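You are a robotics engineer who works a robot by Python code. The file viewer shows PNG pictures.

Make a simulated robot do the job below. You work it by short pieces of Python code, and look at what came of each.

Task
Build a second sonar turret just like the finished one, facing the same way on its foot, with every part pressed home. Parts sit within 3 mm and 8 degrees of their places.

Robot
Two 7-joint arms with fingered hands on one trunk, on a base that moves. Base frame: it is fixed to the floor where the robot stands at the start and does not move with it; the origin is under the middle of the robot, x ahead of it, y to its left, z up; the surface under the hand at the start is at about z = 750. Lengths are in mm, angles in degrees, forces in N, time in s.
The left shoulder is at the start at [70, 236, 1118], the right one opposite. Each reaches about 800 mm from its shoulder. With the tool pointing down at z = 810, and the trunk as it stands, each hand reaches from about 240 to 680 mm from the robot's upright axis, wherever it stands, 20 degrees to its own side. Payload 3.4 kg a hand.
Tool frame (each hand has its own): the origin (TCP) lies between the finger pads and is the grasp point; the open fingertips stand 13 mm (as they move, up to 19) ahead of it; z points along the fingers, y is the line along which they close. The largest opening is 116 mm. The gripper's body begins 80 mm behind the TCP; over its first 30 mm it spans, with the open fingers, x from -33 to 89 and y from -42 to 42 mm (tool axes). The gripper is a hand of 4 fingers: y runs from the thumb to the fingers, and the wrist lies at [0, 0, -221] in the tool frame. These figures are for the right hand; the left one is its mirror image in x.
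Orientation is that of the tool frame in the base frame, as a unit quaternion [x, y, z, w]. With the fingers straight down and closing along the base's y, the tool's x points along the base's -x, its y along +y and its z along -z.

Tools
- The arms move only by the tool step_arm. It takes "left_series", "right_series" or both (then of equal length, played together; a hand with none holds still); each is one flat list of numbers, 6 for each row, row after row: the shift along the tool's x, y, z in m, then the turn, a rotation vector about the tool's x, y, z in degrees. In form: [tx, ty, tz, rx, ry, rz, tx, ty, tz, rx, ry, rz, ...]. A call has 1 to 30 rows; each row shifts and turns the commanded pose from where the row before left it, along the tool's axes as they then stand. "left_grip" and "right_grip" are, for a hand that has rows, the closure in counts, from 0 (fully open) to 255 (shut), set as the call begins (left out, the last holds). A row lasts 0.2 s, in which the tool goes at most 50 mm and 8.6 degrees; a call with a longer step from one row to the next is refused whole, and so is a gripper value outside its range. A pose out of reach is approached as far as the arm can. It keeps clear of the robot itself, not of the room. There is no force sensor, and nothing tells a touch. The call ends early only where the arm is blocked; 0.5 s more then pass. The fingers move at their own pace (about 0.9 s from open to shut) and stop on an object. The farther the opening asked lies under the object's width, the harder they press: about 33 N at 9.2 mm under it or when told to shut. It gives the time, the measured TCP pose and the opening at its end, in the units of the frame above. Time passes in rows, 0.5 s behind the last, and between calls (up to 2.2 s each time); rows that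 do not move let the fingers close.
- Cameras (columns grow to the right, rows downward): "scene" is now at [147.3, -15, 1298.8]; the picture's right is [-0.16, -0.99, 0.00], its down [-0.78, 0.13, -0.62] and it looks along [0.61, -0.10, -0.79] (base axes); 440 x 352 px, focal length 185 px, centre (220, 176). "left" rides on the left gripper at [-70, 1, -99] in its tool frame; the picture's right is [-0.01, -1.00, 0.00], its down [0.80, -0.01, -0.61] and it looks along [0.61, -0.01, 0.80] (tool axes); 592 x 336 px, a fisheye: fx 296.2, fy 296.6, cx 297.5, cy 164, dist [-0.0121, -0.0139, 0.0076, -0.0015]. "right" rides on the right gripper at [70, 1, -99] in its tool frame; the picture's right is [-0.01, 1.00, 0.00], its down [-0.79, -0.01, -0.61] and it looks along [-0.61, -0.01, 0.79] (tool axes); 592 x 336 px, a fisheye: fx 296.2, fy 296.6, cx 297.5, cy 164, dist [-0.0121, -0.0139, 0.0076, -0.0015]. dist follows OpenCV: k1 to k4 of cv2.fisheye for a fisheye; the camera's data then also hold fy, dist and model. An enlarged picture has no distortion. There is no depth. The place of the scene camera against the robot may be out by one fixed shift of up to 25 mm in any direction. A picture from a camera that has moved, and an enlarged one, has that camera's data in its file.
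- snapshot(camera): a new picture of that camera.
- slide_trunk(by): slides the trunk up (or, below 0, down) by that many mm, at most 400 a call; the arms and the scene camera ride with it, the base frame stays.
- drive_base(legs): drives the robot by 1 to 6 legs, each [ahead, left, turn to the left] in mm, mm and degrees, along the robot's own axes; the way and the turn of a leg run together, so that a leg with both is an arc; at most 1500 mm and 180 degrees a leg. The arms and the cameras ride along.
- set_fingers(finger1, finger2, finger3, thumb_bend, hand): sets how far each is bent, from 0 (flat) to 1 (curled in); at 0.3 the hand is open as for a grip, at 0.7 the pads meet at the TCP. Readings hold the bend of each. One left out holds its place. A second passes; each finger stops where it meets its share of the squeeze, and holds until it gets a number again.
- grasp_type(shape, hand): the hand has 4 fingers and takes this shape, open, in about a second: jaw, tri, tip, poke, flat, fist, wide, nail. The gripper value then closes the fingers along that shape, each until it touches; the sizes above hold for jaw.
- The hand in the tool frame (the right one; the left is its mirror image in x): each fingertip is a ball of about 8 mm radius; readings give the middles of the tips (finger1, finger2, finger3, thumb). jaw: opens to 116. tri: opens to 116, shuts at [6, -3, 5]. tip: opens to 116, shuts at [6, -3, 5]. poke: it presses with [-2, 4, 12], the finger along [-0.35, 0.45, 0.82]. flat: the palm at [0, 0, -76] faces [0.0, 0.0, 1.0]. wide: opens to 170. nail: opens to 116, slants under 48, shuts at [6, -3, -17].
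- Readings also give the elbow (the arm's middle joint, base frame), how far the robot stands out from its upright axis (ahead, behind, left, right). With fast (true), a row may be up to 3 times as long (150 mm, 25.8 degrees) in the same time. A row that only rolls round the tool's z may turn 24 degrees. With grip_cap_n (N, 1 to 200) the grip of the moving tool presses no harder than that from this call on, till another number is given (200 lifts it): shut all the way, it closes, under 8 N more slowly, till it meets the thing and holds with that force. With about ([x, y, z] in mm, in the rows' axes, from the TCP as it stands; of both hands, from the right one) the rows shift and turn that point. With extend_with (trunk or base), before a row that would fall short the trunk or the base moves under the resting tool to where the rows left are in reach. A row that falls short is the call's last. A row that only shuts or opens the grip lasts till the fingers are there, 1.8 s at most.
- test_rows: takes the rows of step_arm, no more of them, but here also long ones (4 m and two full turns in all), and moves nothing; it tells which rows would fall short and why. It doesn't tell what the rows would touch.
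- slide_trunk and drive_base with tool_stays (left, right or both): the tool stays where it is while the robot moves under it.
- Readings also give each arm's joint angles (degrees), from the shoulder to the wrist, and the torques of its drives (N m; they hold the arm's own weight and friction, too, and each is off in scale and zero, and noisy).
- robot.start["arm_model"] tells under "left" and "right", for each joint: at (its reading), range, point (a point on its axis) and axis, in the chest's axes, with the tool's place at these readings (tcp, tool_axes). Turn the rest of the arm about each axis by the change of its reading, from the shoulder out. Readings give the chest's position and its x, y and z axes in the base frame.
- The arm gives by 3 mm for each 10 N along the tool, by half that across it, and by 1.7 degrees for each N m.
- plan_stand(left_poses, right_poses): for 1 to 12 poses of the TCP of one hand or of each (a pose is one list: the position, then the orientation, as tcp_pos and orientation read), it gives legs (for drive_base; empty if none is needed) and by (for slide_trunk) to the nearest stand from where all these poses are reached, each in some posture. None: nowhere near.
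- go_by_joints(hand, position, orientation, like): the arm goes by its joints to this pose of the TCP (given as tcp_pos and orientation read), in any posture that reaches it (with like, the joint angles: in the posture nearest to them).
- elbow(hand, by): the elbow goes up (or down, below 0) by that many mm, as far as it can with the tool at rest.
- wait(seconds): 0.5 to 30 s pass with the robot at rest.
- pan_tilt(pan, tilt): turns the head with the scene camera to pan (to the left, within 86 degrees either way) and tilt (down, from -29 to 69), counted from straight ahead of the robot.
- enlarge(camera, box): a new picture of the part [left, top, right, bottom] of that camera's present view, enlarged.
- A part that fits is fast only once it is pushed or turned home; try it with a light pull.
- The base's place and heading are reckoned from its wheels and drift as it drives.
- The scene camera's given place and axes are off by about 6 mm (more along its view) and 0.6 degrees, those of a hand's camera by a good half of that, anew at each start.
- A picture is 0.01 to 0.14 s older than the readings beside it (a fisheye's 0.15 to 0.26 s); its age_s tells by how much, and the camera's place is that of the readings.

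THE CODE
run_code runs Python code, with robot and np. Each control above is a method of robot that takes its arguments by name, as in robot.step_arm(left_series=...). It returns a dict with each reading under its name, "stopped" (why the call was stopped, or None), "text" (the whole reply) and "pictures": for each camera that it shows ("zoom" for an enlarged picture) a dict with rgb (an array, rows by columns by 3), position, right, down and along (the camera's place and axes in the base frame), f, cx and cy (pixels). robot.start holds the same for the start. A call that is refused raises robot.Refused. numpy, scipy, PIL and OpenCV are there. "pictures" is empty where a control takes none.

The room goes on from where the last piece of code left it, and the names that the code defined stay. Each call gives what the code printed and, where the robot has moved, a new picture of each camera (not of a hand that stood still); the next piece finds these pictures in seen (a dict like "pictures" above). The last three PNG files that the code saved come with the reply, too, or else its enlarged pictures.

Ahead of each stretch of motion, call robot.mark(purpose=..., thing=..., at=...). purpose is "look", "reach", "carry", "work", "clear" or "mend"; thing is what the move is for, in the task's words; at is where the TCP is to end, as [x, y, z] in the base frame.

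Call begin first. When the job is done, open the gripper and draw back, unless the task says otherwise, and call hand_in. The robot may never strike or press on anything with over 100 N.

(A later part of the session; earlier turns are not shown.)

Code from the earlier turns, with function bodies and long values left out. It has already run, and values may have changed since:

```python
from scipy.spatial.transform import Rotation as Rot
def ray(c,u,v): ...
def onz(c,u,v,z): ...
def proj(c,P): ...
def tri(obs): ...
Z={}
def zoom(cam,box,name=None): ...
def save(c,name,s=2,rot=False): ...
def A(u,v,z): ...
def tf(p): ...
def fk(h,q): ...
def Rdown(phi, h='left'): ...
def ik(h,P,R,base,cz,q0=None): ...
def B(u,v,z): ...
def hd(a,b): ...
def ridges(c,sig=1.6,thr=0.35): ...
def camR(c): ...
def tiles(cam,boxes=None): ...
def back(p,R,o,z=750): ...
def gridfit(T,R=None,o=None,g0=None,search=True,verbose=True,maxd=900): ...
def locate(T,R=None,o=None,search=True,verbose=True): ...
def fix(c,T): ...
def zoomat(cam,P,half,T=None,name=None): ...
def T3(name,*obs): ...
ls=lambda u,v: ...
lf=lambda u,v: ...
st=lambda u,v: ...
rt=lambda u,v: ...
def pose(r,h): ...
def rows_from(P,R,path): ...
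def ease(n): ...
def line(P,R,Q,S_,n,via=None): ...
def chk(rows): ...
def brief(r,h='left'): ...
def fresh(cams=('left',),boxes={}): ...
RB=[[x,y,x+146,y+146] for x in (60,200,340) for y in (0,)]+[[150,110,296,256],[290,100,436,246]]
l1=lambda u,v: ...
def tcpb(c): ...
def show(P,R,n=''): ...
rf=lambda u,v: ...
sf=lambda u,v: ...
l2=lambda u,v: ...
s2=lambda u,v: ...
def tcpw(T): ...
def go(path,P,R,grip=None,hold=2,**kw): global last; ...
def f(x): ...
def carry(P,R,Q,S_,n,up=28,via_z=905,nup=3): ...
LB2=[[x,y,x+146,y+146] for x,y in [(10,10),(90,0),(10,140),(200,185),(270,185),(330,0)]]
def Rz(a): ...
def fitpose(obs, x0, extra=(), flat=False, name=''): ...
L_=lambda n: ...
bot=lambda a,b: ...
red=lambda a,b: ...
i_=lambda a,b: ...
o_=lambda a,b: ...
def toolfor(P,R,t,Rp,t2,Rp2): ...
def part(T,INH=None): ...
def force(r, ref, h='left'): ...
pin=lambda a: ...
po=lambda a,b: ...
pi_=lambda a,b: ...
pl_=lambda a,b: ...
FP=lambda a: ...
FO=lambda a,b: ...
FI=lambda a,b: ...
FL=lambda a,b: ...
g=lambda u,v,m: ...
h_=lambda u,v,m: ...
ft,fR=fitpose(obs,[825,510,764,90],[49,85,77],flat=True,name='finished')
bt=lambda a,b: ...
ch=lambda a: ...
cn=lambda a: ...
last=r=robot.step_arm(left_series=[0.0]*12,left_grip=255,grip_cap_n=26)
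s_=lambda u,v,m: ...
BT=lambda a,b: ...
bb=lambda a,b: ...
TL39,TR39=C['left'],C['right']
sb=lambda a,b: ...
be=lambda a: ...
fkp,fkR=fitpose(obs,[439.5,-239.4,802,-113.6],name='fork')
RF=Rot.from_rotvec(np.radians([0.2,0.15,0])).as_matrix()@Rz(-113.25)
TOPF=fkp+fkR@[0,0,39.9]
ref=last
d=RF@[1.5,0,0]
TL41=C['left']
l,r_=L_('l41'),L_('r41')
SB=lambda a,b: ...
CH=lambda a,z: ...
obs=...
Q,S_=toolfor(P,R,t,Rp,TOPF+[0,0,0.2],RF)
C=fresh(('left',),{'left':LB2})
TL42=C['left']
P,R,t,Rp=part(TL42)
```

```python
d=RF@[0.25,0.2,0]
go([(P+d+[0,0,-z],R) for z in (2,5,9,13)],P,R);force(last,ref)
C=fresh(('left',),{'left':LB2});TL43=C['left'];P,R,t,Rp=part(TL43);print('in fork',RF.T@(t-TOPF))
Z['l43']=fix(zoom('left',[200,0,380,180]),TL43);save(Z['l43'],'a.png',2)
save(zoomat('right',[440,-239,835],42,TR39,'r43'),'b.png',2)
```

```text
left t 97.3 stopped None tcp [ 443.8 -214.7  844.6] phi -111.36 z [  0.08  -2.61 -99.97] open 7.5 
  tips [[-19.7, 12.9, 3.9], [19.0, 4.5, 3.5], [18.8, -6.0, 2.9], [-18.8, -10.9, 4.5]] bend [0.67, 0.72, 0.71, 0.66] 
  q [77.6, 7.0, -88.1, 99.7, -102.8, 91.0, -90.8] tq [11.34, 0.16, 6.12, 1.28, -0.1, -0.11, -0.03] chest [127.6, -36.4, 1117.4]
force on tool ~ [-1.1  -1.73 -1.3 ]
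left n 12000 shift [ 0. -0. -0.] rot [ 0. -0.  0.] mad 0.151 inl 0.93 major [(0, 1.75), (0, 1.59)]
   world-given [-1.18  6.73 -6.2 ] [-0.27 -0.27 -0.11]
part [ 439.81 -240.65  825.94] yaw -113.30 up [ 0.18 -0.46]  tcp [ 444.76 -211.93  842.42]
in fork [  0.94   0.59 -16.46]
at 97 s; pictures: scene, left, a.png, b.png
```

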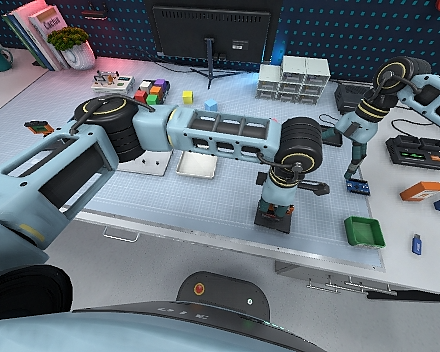

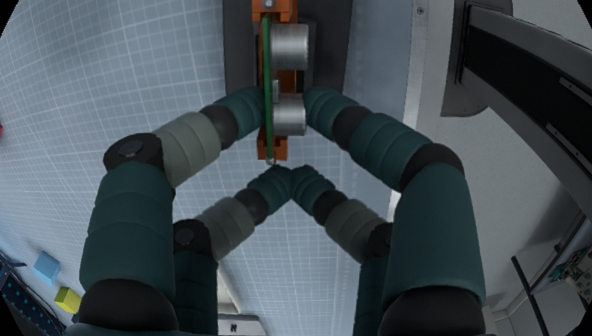

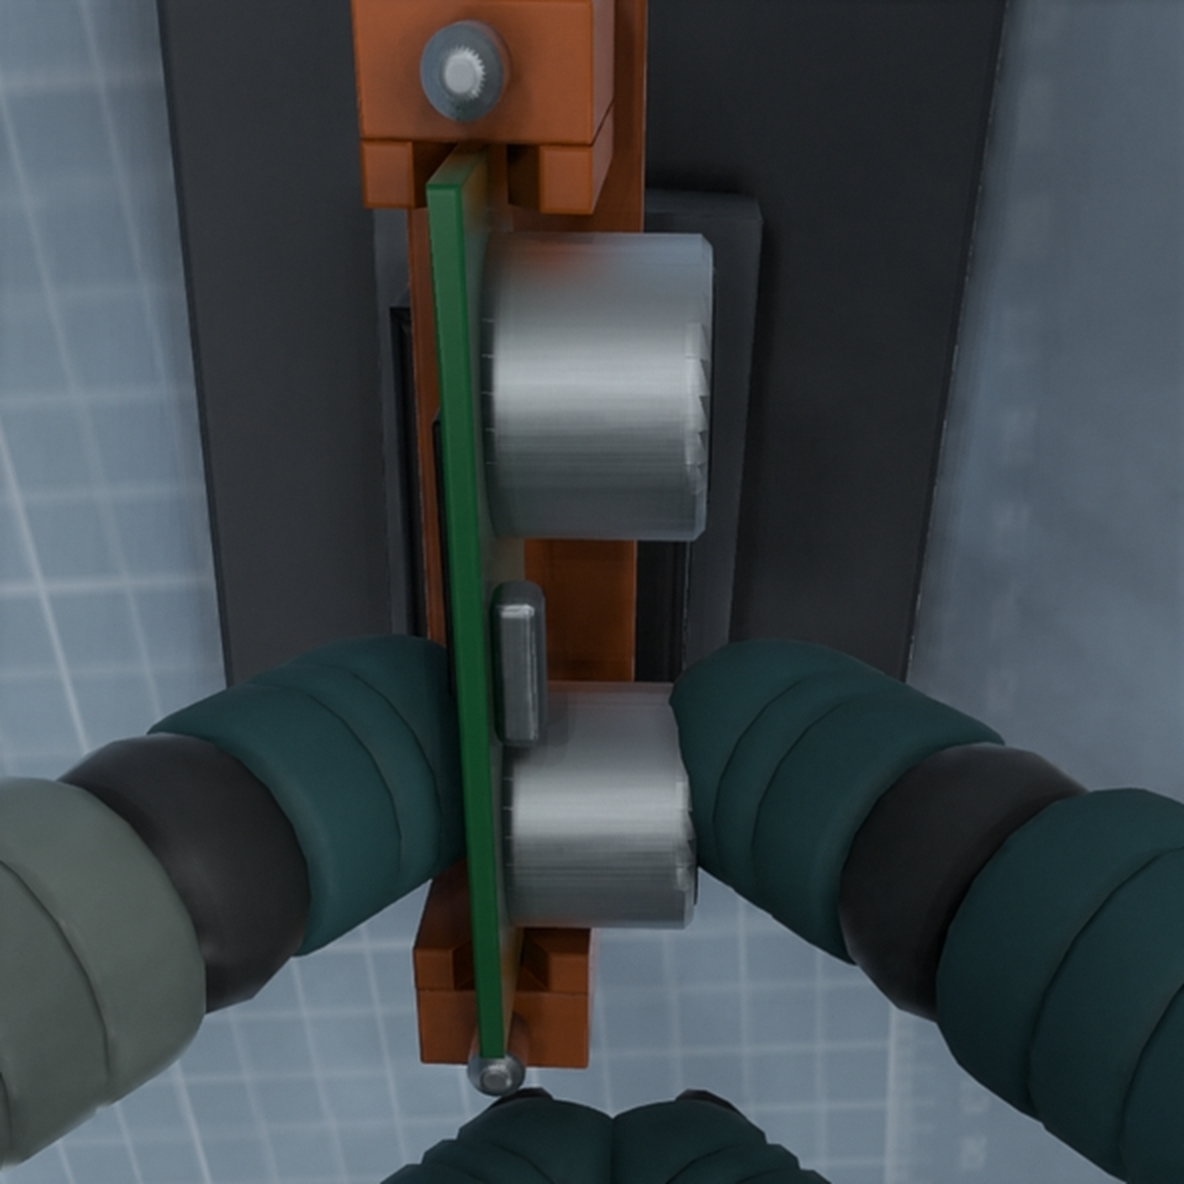

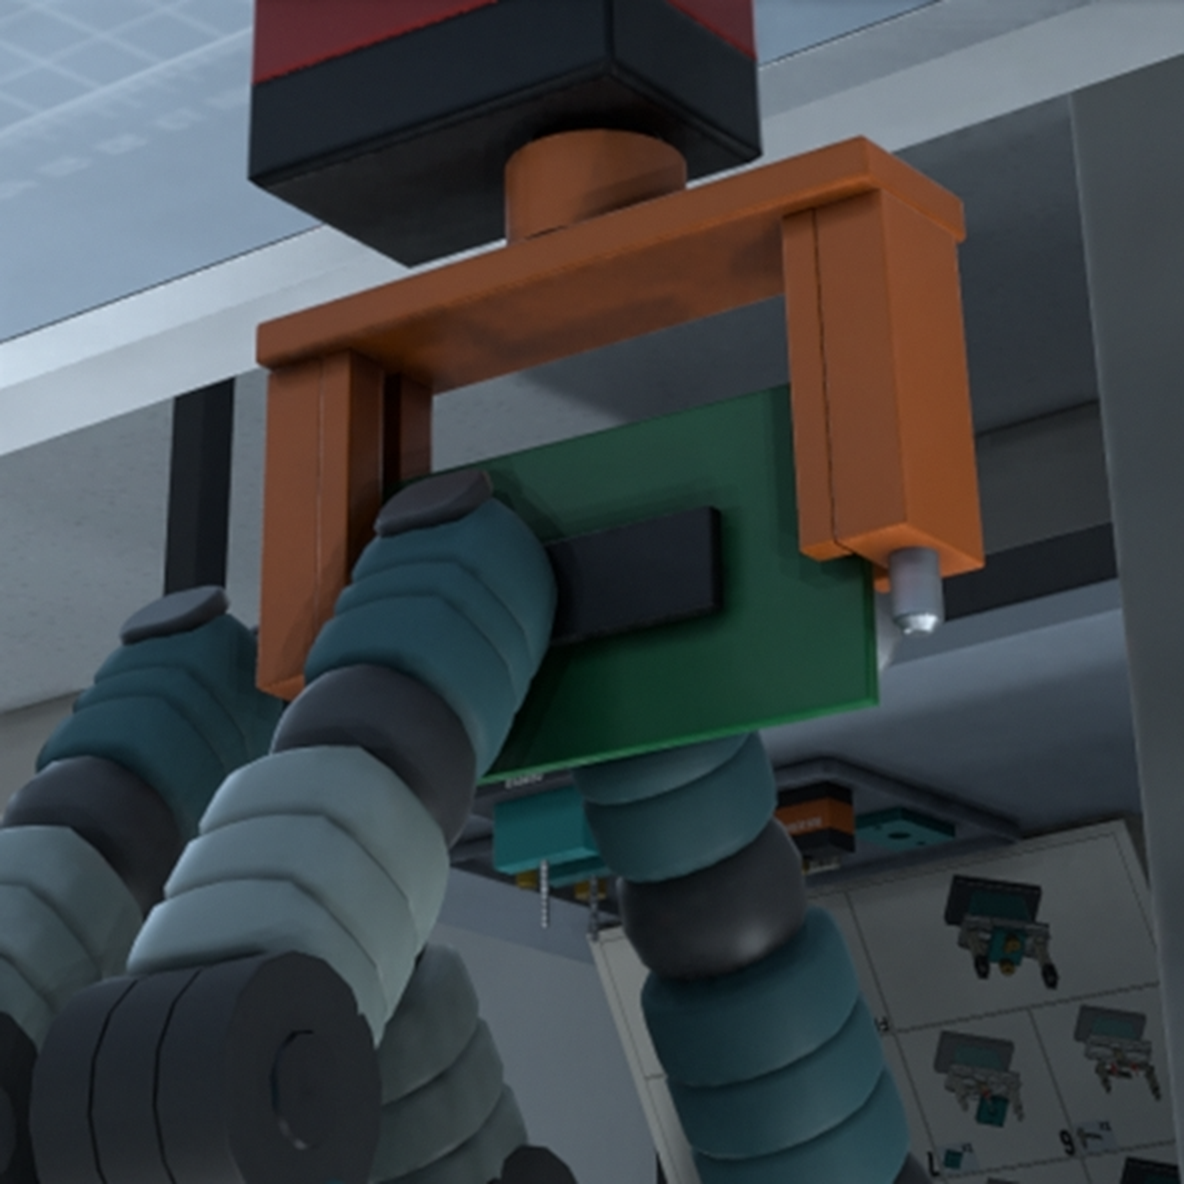

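```python
C=fresh(('right',),{'right':RB});TR43=C['right'];Z['r43']=fix(Z['r43'],TR43)
l,r_=L_('l43'),L_('r43')
obs=[l(463,72,FP(1)),l(497,1079,FP(-1)),l(366,207,FI(1,1)),l(594,214,FI(1,-1)),l(360,138,(25.75,5.93,39.9)),l(593,144,(25.75,-5.93,39.9)),l(413,947,FI(-1,1)),l(420,1062,FO(-1,1)),l(588,1067,FO(-1,-1)),
r_(918,630,FP(1)),r_(908,523,FO(1,1)),r_(985,567,FO(1,-1)),r_(802,551,FI(1,1)),r_(257,686,FO(-1,1)),r_(871,179,FL(1,1)),r_(966,238,FL(1,-1)),r_(257,361,FL(-1,1)),r_(432,395,(-22.55,-5.93,12))]
f2,f2R=fitpose(obs,[439.5,-239.4,802,-113.6],name='fork')
obs=[l(427,184,BT(1,1)),l(461,185,BT(1,-1)),l(480,1057,BT(-1,1)),l(505,1057,BT(-1,-1)),l(434,428,CH(1,17.1)),
r_(867,700,BT(1,1)),r_(879,703,BT(1,-1)),r_(716,610,CH(1,17.1)),r_(712,507,CH(1,9.17))]
t,Rp=fitpose(obs,[439,-240,826,-113.5],name='sonar')
print('in fork',f2R.T@(t-f2),Rot.from_matrix(f2R.T@Rp).as_euler('xyz',degrees=True))
```

```text
right n 12000 shift [ 0.   -0.01  0.03] rot [-0. -0.  0.] mad 0.164 inl 0.96 major [(0, 1.68), (0, 1.51)]
   world-given [-2.71  2.53 -4.56] [ 0.03  0.1  -0.07]
fork pos [ 439.39 -240.12  802.52] yaw -112.33 up xy(deg) [ 0.71 -1.18] extra [] 
   err [0.1  0.19 0.1  0.08 0.19 0.05 0.22 0.15 0.25 0.13 0.16 0.06 0.09 0.12 0.5  0.22 0.08 0.92]
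sonar pos [ 439.36 -241.27  826.18] yaw -111.44 up xy(deg) [1.63 0.52] extra [] 
   err [0.04 0.09 0.09 0.11 0.19 0.17 0.19 0.37 0.06]
in fork [ 0.73 -0.04 23.67] [-0.23 -1.92  0.87]
at 97 s; pictures: 597_zoom.png, 598_zoom.png, 599_zoom.png
```

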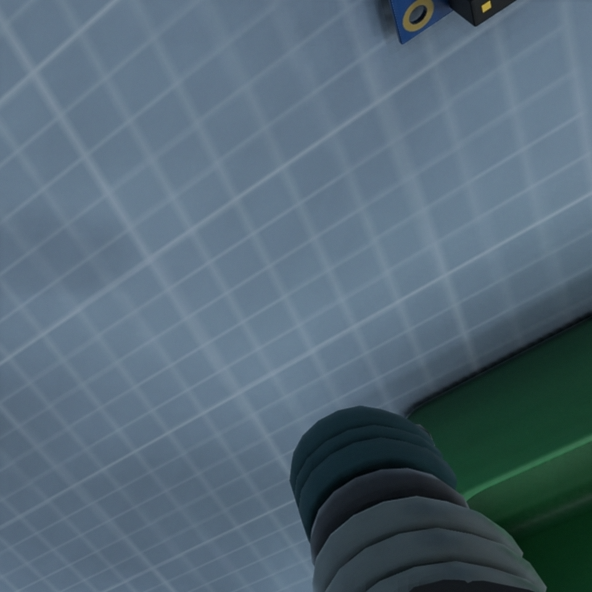

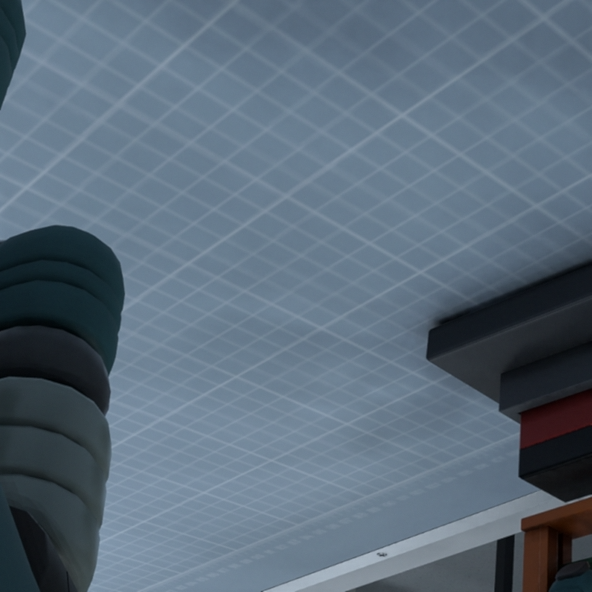

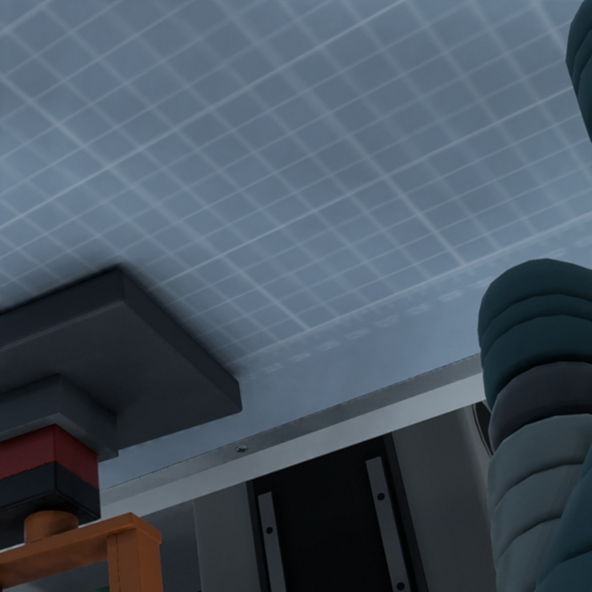

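```python
P,R=tcpw(TL43);INH=(R.T@(t-P),R.T@Rp)
tg=np.array([439.55,-239.45,825.5])
Q,S_=toolfor(P,R,t,Rp,tg,RF);show(P,R);show(Q,S_)
go(line(P,R,Q,S_,2)+[(Q+[0,0,-z],S_) for z in (3,6)],P,R);force(last,ref)
C=fresh(('left',),{'left':LB2});TL44=C['left'];P,R,t,Rp=part(TL44);print('in fork',RF.T@(t-TOPF))
Z['l44']=fix(zoom('left',[200,0,380,180]),TL44);save(Z['l44'],'a.png',2)
save(zoomat('right',[440,-239,825],46,TR43,'r44'),'b.png',2)
```

```text
[ 444.76 -211.93  842.42] phi -111.40 tilt xy (deg) [ 0.21 -1.43]
 [ 445.45 -210.49  842.24] phi -113.23 tilt xy (deg) [ 1.66 -0.77]
left t 99.2 stopped None tcp [ 445.3 -211.8  837.7] phi -113.10 z [  2.38  -1.79 -99.96] open 7.5 
  tips [[-19.7, 12.9, 3.9], [19.0, 4.5, 3.5], [18.8, -6.0, 2.9], [-18.8, -10.9, 4.5]] bend [0.67, 0.72, 0.71, 0.66] 
  q [77.7, 6.9, -89.3, 100.1, -104.0, 90.8, -91.8] tq [11.1, -0.25, 5.66, 1.35, -0.06, 0.04, -0.02] chest [127.5, -36.4, 1117.4]
force on tool ~ [-0.46 -1.77 -0.51]
left n 12000 shift [-0.01 -0.03  0.  ] rot [ 0. -0.  0.] mad 0.150 inl 0.93 major [(0, 1.7), (0, 1.55)]
   world-given [-1.5   5.3  -5.34] [-0.31 -0.17 -0.01]
part [ 440.39 -238.82  820.06] yaw -113.09 up [0.22 0.05]  tcp [ 446.23 -209.77  836.67]
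in fork [ -0.96   0.43 -22.34]
at 99 s; pictures: scene, left, a.png, b.png
```

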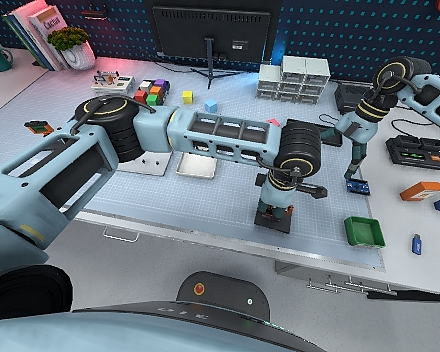

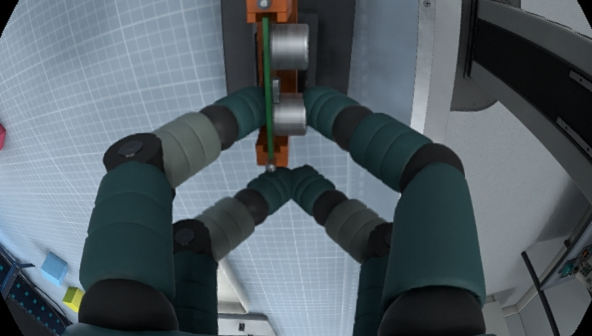

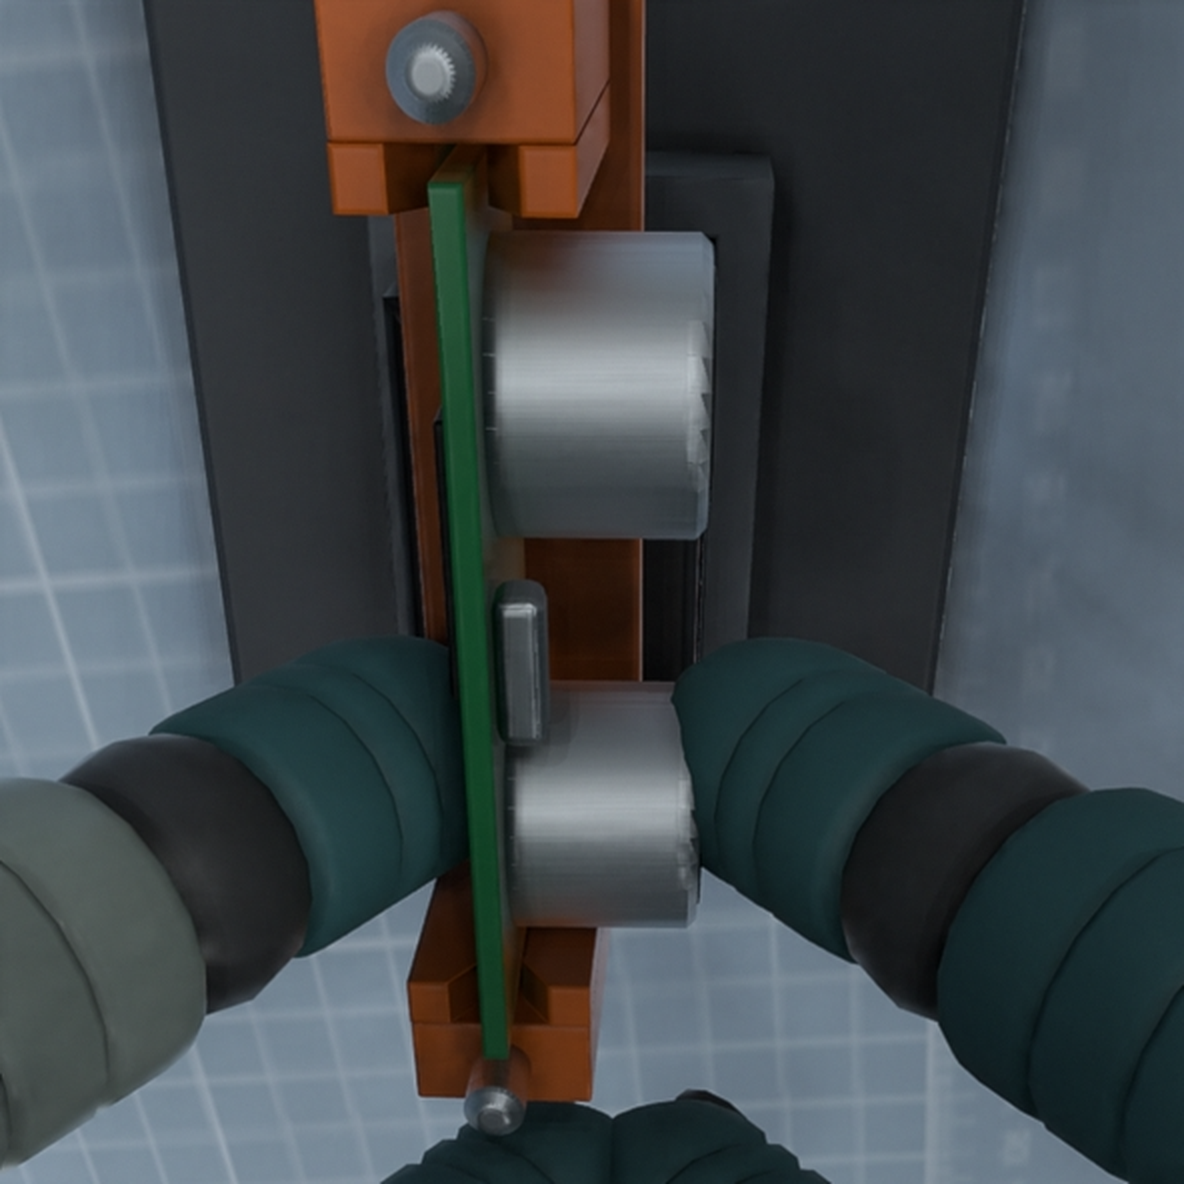

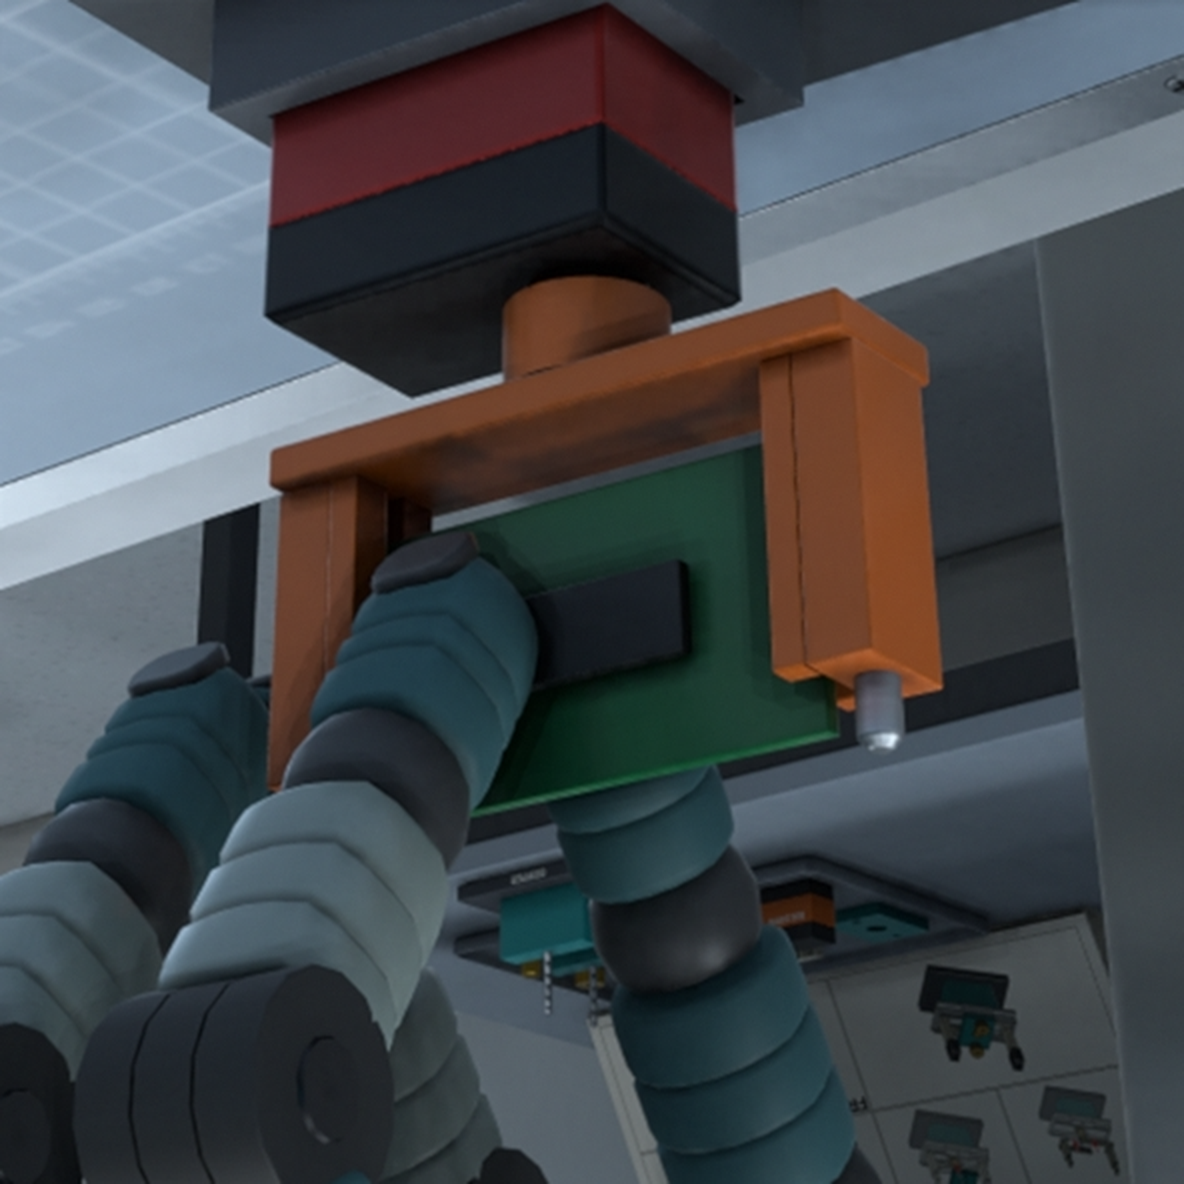

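```python
d=np.array([-0.55,-0.3,0])
go([(P+d+[0,0,-z],R) for z in (2,4,6,8,10)],P,R);force(last,ref)
C=fresh(('left',),{'left':LB2});TL45=C['left'];P,R,t,Rp=part(TL45);print('in fork',RF.T@(t-TOPF))
Z['l45']=fix(zoom('left',[200,0,380,180]),TL45);save(Z['l45'],'a.png',2)
save(zoomat('right',[440,-239,825],46,TR43,'r45'),'b.png',2)
```

```text
left t 101.2 stopped None tcp [ 444.2 -212.6  830.8] phi -113.02 z [  3.04  -2.78 -99.92] open 7.6 
  tips [[-19.7, 12.9, 3.9], [19.0, 4.5, 3.5], [18.8, -6.0, 2.9], [-18.8, -10.9, 4.5]] bend [0.67, 0.72, 0.71, 0.66] 
  q [77.2, 6.8, -90.1, 100.1, -105.0, 89.9, -91.5] tq [8.19, -0.85, 2.3, 1.12, 0.11, -0.12, -0.01] chest [127.1, -36.6, 1117.0]
force on tool ~ [ 1.2  -0.54  9.43]
left n 12000 shift [ 0.01  0.   -0.01] rot [ 0. -0.  0.] mad 0.153 inl 0.93 major [(0, 1.72), (0, 1.56)]
   world-given [-0.31  5.54 -6.31] [-0.34  0.21 -0.14]
part [ 438.99 -239.47  813.62] yaw -113.08 up [0.32 0.5 ]  tcp [ 444.85 -210.29  829.98]
in fork [  0.2   -0.58 -28.79]
at 101 s; pictures: scene, left, a.png, b.png
```

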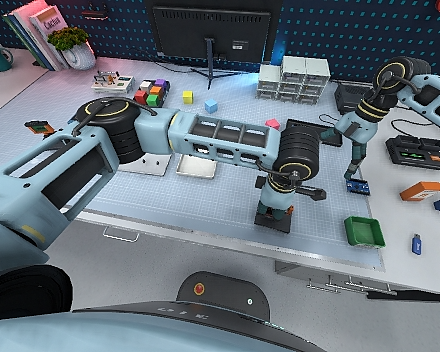

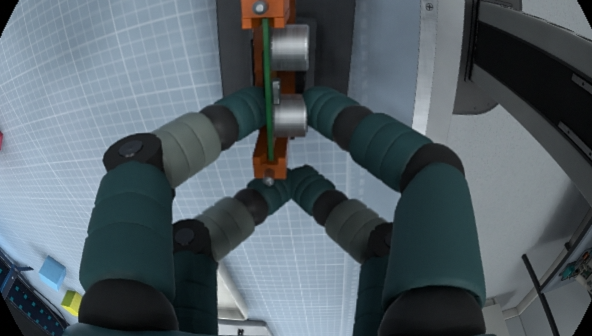

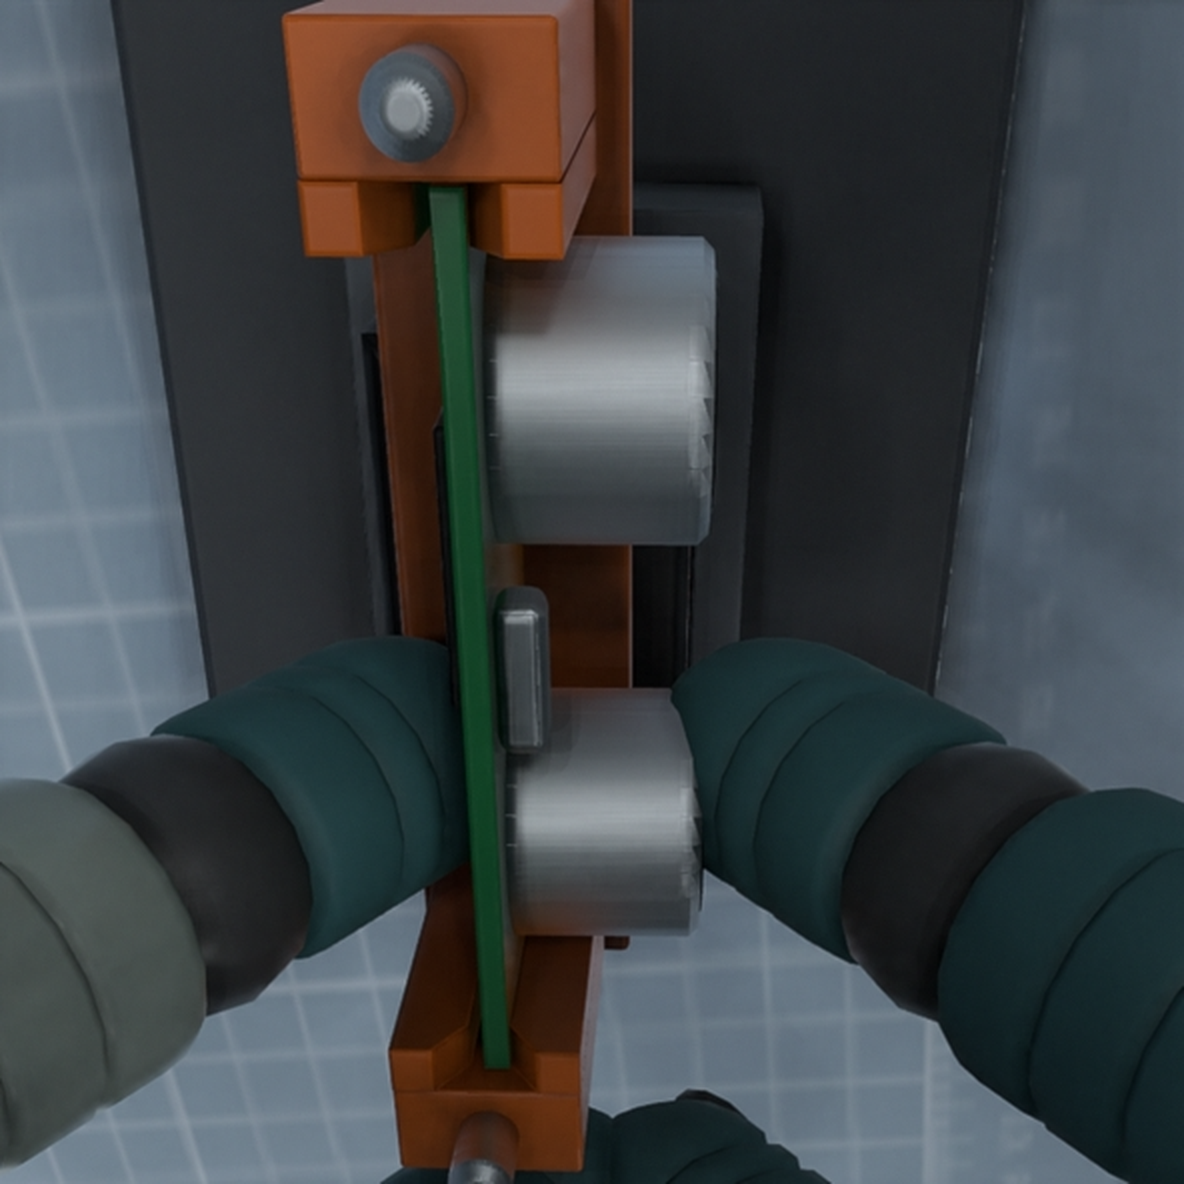

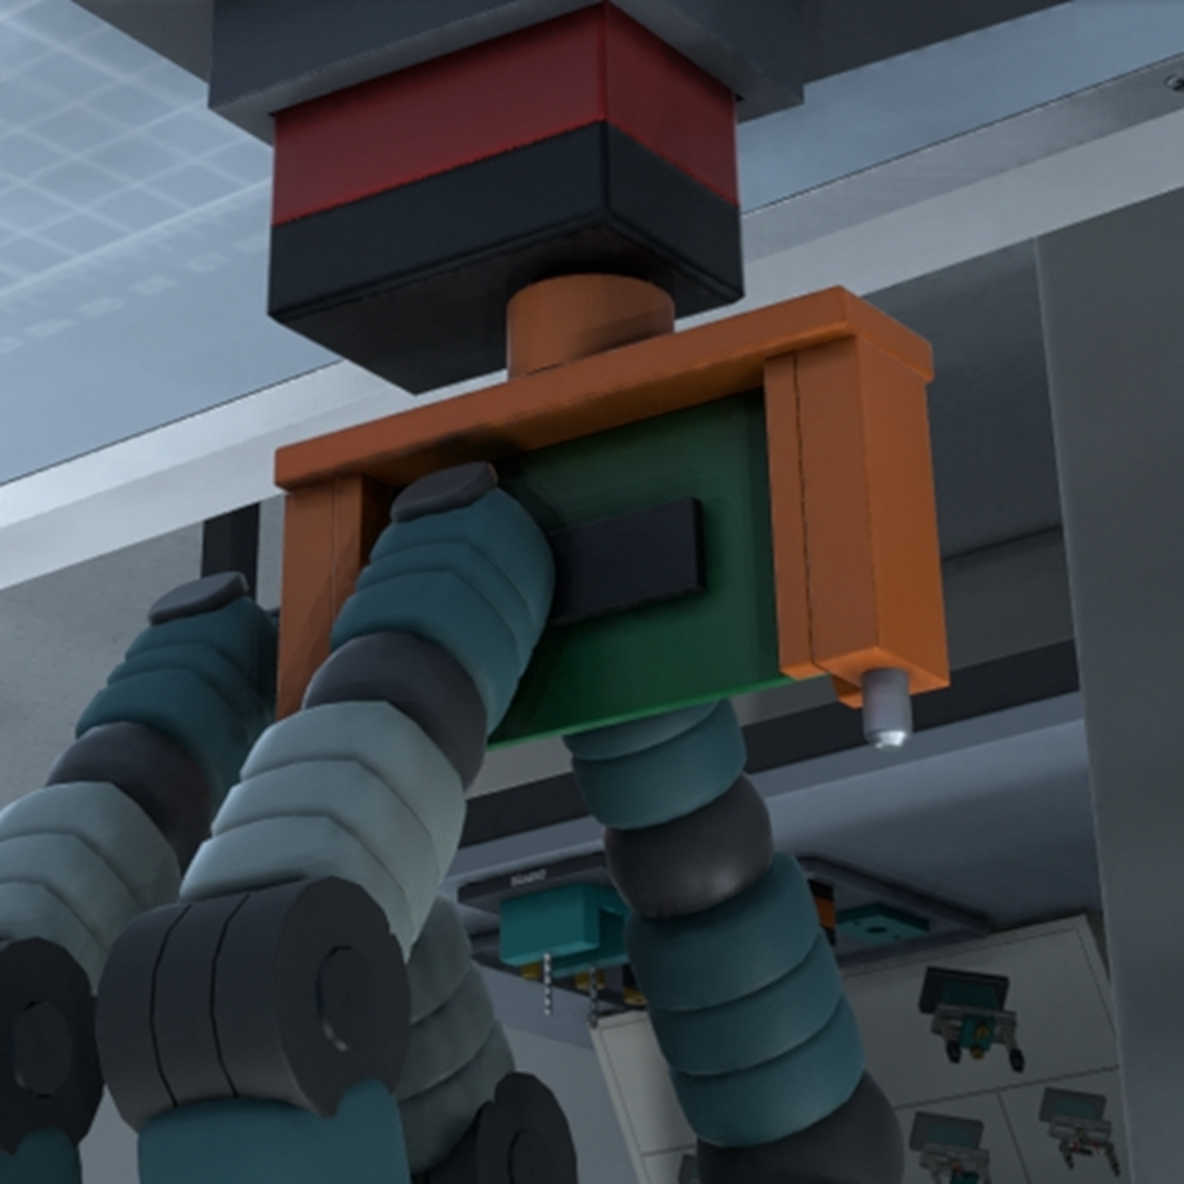

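```python
go([(P+[0.1,0,-z],R) for z in (2,3.7)],P,R);force(last,ref)
save(zoomat('right',[440,-239,825],46,TR43,'r46a'),'a.png',2)
go([(P+[0,0,z],R) for z in (3.5,7,9.3,10.4)],P,R);force(last,ref)
C=fresh(('left',),{'left':LB2});TL46=C['left'];P,R,t,Rp=part(TL46);print('in fork',RF.T@(t-TOPF))
save(zoomat('right',[440,-239,825],46,TR43,'r46'),'b.png',2)
```

```text
left t 102.7 stopped None tcp [ 442.8 -213.   830.7] phi -113.11 z [  2.87  -2.9  -99.92] open 7.8 
  tips [[-19.7, 12.9, 3.9], [19.0, 4.5, 3.5], [18.8, -6.0, 2.9], [-19.2, -11.7, 3.7]] bend [0.67, 0.72, 0.71, 0.66] 
  q [77.1, 6.8, -90.2, 100.2, -105.2, 89.6, -91.4] tq [6.02, -0.28, 0.68, 0.78, 0.32, -0.17, -0.11] chest [126.8, -36.2, 1117.0]
force on tool ~ [ 1.5  -0.58 15.41]
left t 104.5 stopped None tcp [ 444.  -211.4  834.3] phi -113.10 z [  3.27  -1.68 -99.93] open 7.4 
  tips [[-19.7, 12.9, 3.9], [19.0, 4.5, 3.5], [18.8, -6.0, 2.9], [-19.3, -11.1, 3.5]] bend [0.67, 0.72, 0.71, 0.66] 
  q [77.6, 6.8, -90.0, 100.5, -104.6, 90.5, -91.2] tq [10.96, -0.29, 6.14, 1.47, 0.02, 0.04, -0.08] chest [126.3, -36.5, 1117.4]
force on tool ~ [-0.12 -1.78 -1.24]
left n 12000 shift [ 0.01  0.02 -0.04] rot [ 0.   -0.01  0.  ] mad 0.151 inl 0.93 major [(0, 1.72), (0, 1.52)]
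   world-given [-1.94  4.74 -6.19] [-0.29 -0.11 -0.11]
part [ 439.01 -238.12  816.55] yaw -113.09 up [-0.21 -0.03]  tcp [ 444.72 -209.09  833.24]
in fork [ -1.06  -1.11 -25.85]
at 105 s; pictures: scene, left, a.png, b.png
```

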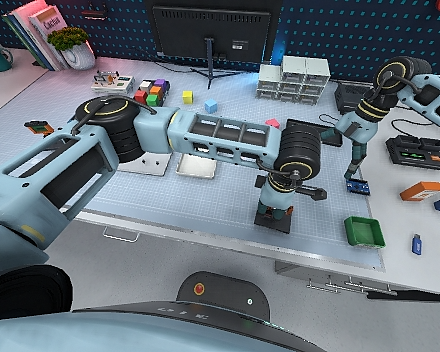

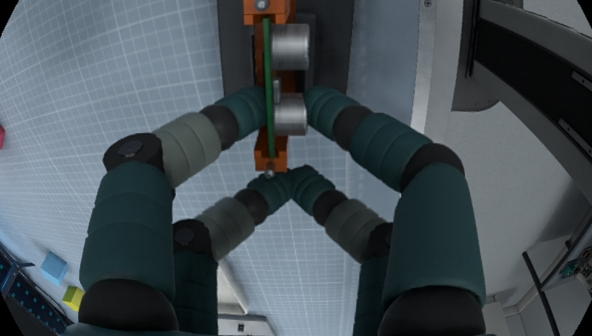

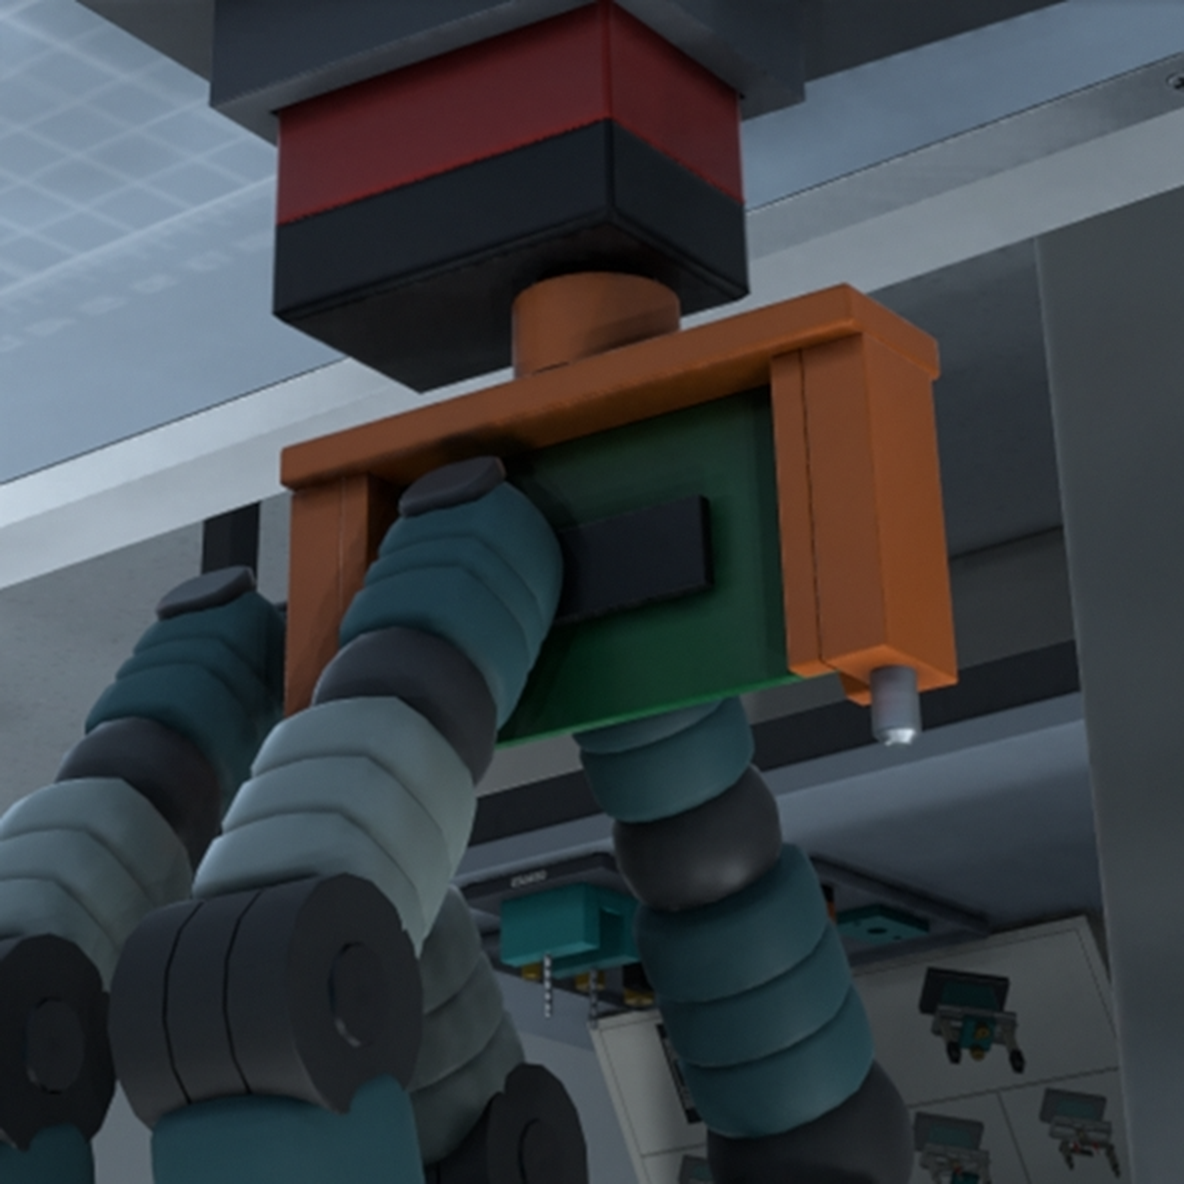

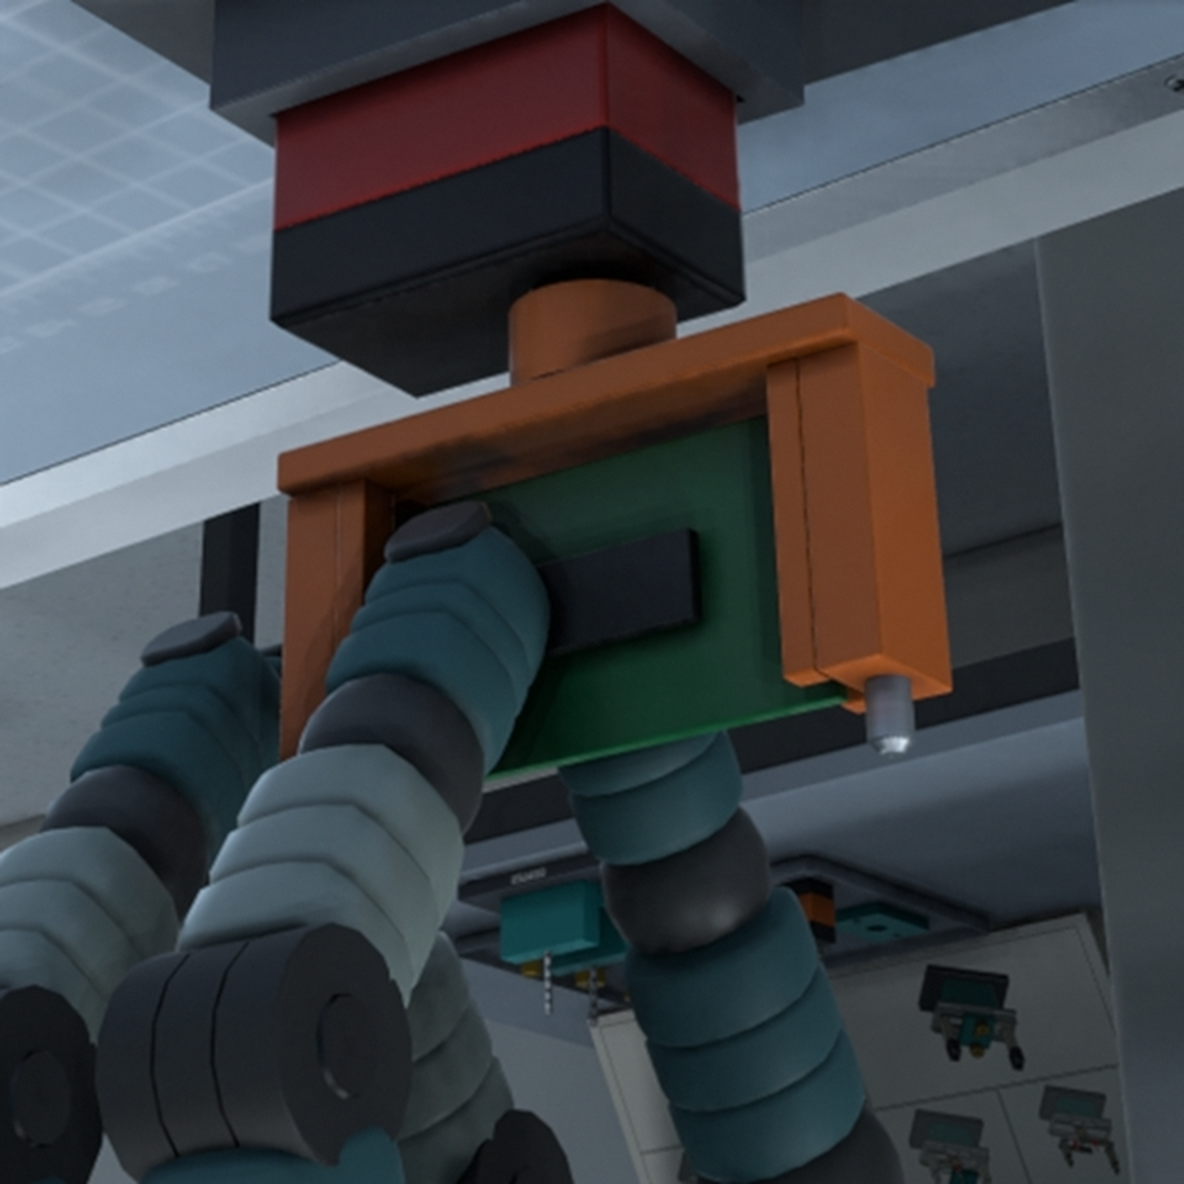

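```python
r_=L_('r46a')
obs=[r_(898,739,FP(1)),r_(888,646,FO(1,1)),r_(958,683,FO(1,-1)),r_(791,669,FI(1,1)),r_(854,323,FL(1,1)),r_(939,375,FL(1,-1)),r_(281,484,FL(-1,1)),r_(772,358,(22.55,5.93,12)),r_(369,474,(-22.55,5.93,12))]
f3,f3R=fitpose(obs,[439.5,-239.4,802,-113.6],name='fork pressed')
def onplane(c,u,v,t,R,l):
    o,d=ray(c,u,v);o=R.T@(o-t);d=R.T@d;return o+d*(l-o[1])/d[1]
for n,pts in (('r46a',[(707,587),(703,495)]),):
    for u,v in pts: print(n,onplane(Z[n],u/2,v/2,f3,f3R,2.46))
print('top edge',onplane(Z['r46a'],700/2,697/2,f3,f3R,.75),'bottom edge',onplane(Z['r46a'],700/2,404/2,f3,f3R,.75))
ff=ft+fR@[0,0,38.5]
for u,v in [(317,271),(473,259),(516,297),(358,310)]: print('finished chip',onplane(Z['s2_fin'],u/2.5,v/2.5,ff,fR,2.46))
print('finished board bottom',onplane(Z['s2_fin'],450/2.5,343/2.5,ff,fR,.75))
```

```text
fork pressed pos [ 437.78 -237.31  801.2 ] yaw -113.51 up xy(deg) [-0.49 -0.42] extra [] 
   err [0.21 0.02 0.03 0.11 0.36 0.41 0.16 0.25 0.37]
r46a [12.39  2.46 29.8 ]
r46a [12.45  2.46 21.47]
top edge [10.08  0.75 38.52] bottom edge [11.56  0.75 12.16]
finished chip [11.56  2.46 29.6 ]
finished chip [-12.26   2.46  29.77]
finished chip [-12.55   2.46  21.72]
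finished chip [11.97  2.46 21.4 ]
finished board bottom [ 5.94  0.75 12.03]
at 105 s; pictures: none, as the robot has not moved
```

```python
P,R=tcpw(TL46)
steps=[(2.5,.5,-.6),(5,.8,-.4),(7.5,1.1,0),(10,1.4,.3),(12.2,1.6,.6)]
go([(P+[x,y,-z],R) for z,x,y in steps],P,R,grip=255,grip_cap_n=33);force(last,ref)
C=fresh(('left',),{'left':LB2});TL47=C['left'];P,R,t,Rp=part(TL47);print('in fork',RF.T@(t-TOPF))
save(zoomat('right',[440,-239,825],46,TR43,'r47'),'a.png',2)
```

```text
left t 106.1 stopped None tcp [ 444.5 -211.7  829.3] phi -113.12 z [  2.98  -3.06 -99.91] open 9.2 
  tips [[-19.7, 12.9, 3.9], [19.0, 3.5, 3.0], [18.8, -6.0, 2.9], [-17.3, -10.7, 2.8]] bend [0.67, 0.72, 0.71, 0.66] 
  q [77.0, 7.2, -90.3, 100.2, -105.3, 89.2, -91.9] tq [5.31, 2.49, -1.22, -0.74, -0.24, 0.72, -0.05] chest [125.0, -35.5, 1116.2]
force on tool ~ [-2.66 -3.4  20.11]
left n 12000 shift [ 0.    0.   -0.02] rot [ 0. -0.  0.] mad 0.150 inl 0.93 major [(0, 1.72), (0, 1.56)]
   world-given [-2.01  4.81 -5.9 ] [-0.2  -0.14 -0.08]
part [ 439.3  -239.24  812.7 ] yaw -113.23 up [-0.11  0.75]  tcp [ 445.11 -210.01  828.98]
in fork [ -0.12  -0.38 -29.7 ]
at 106 s; pictures: scene, left, a.png
```

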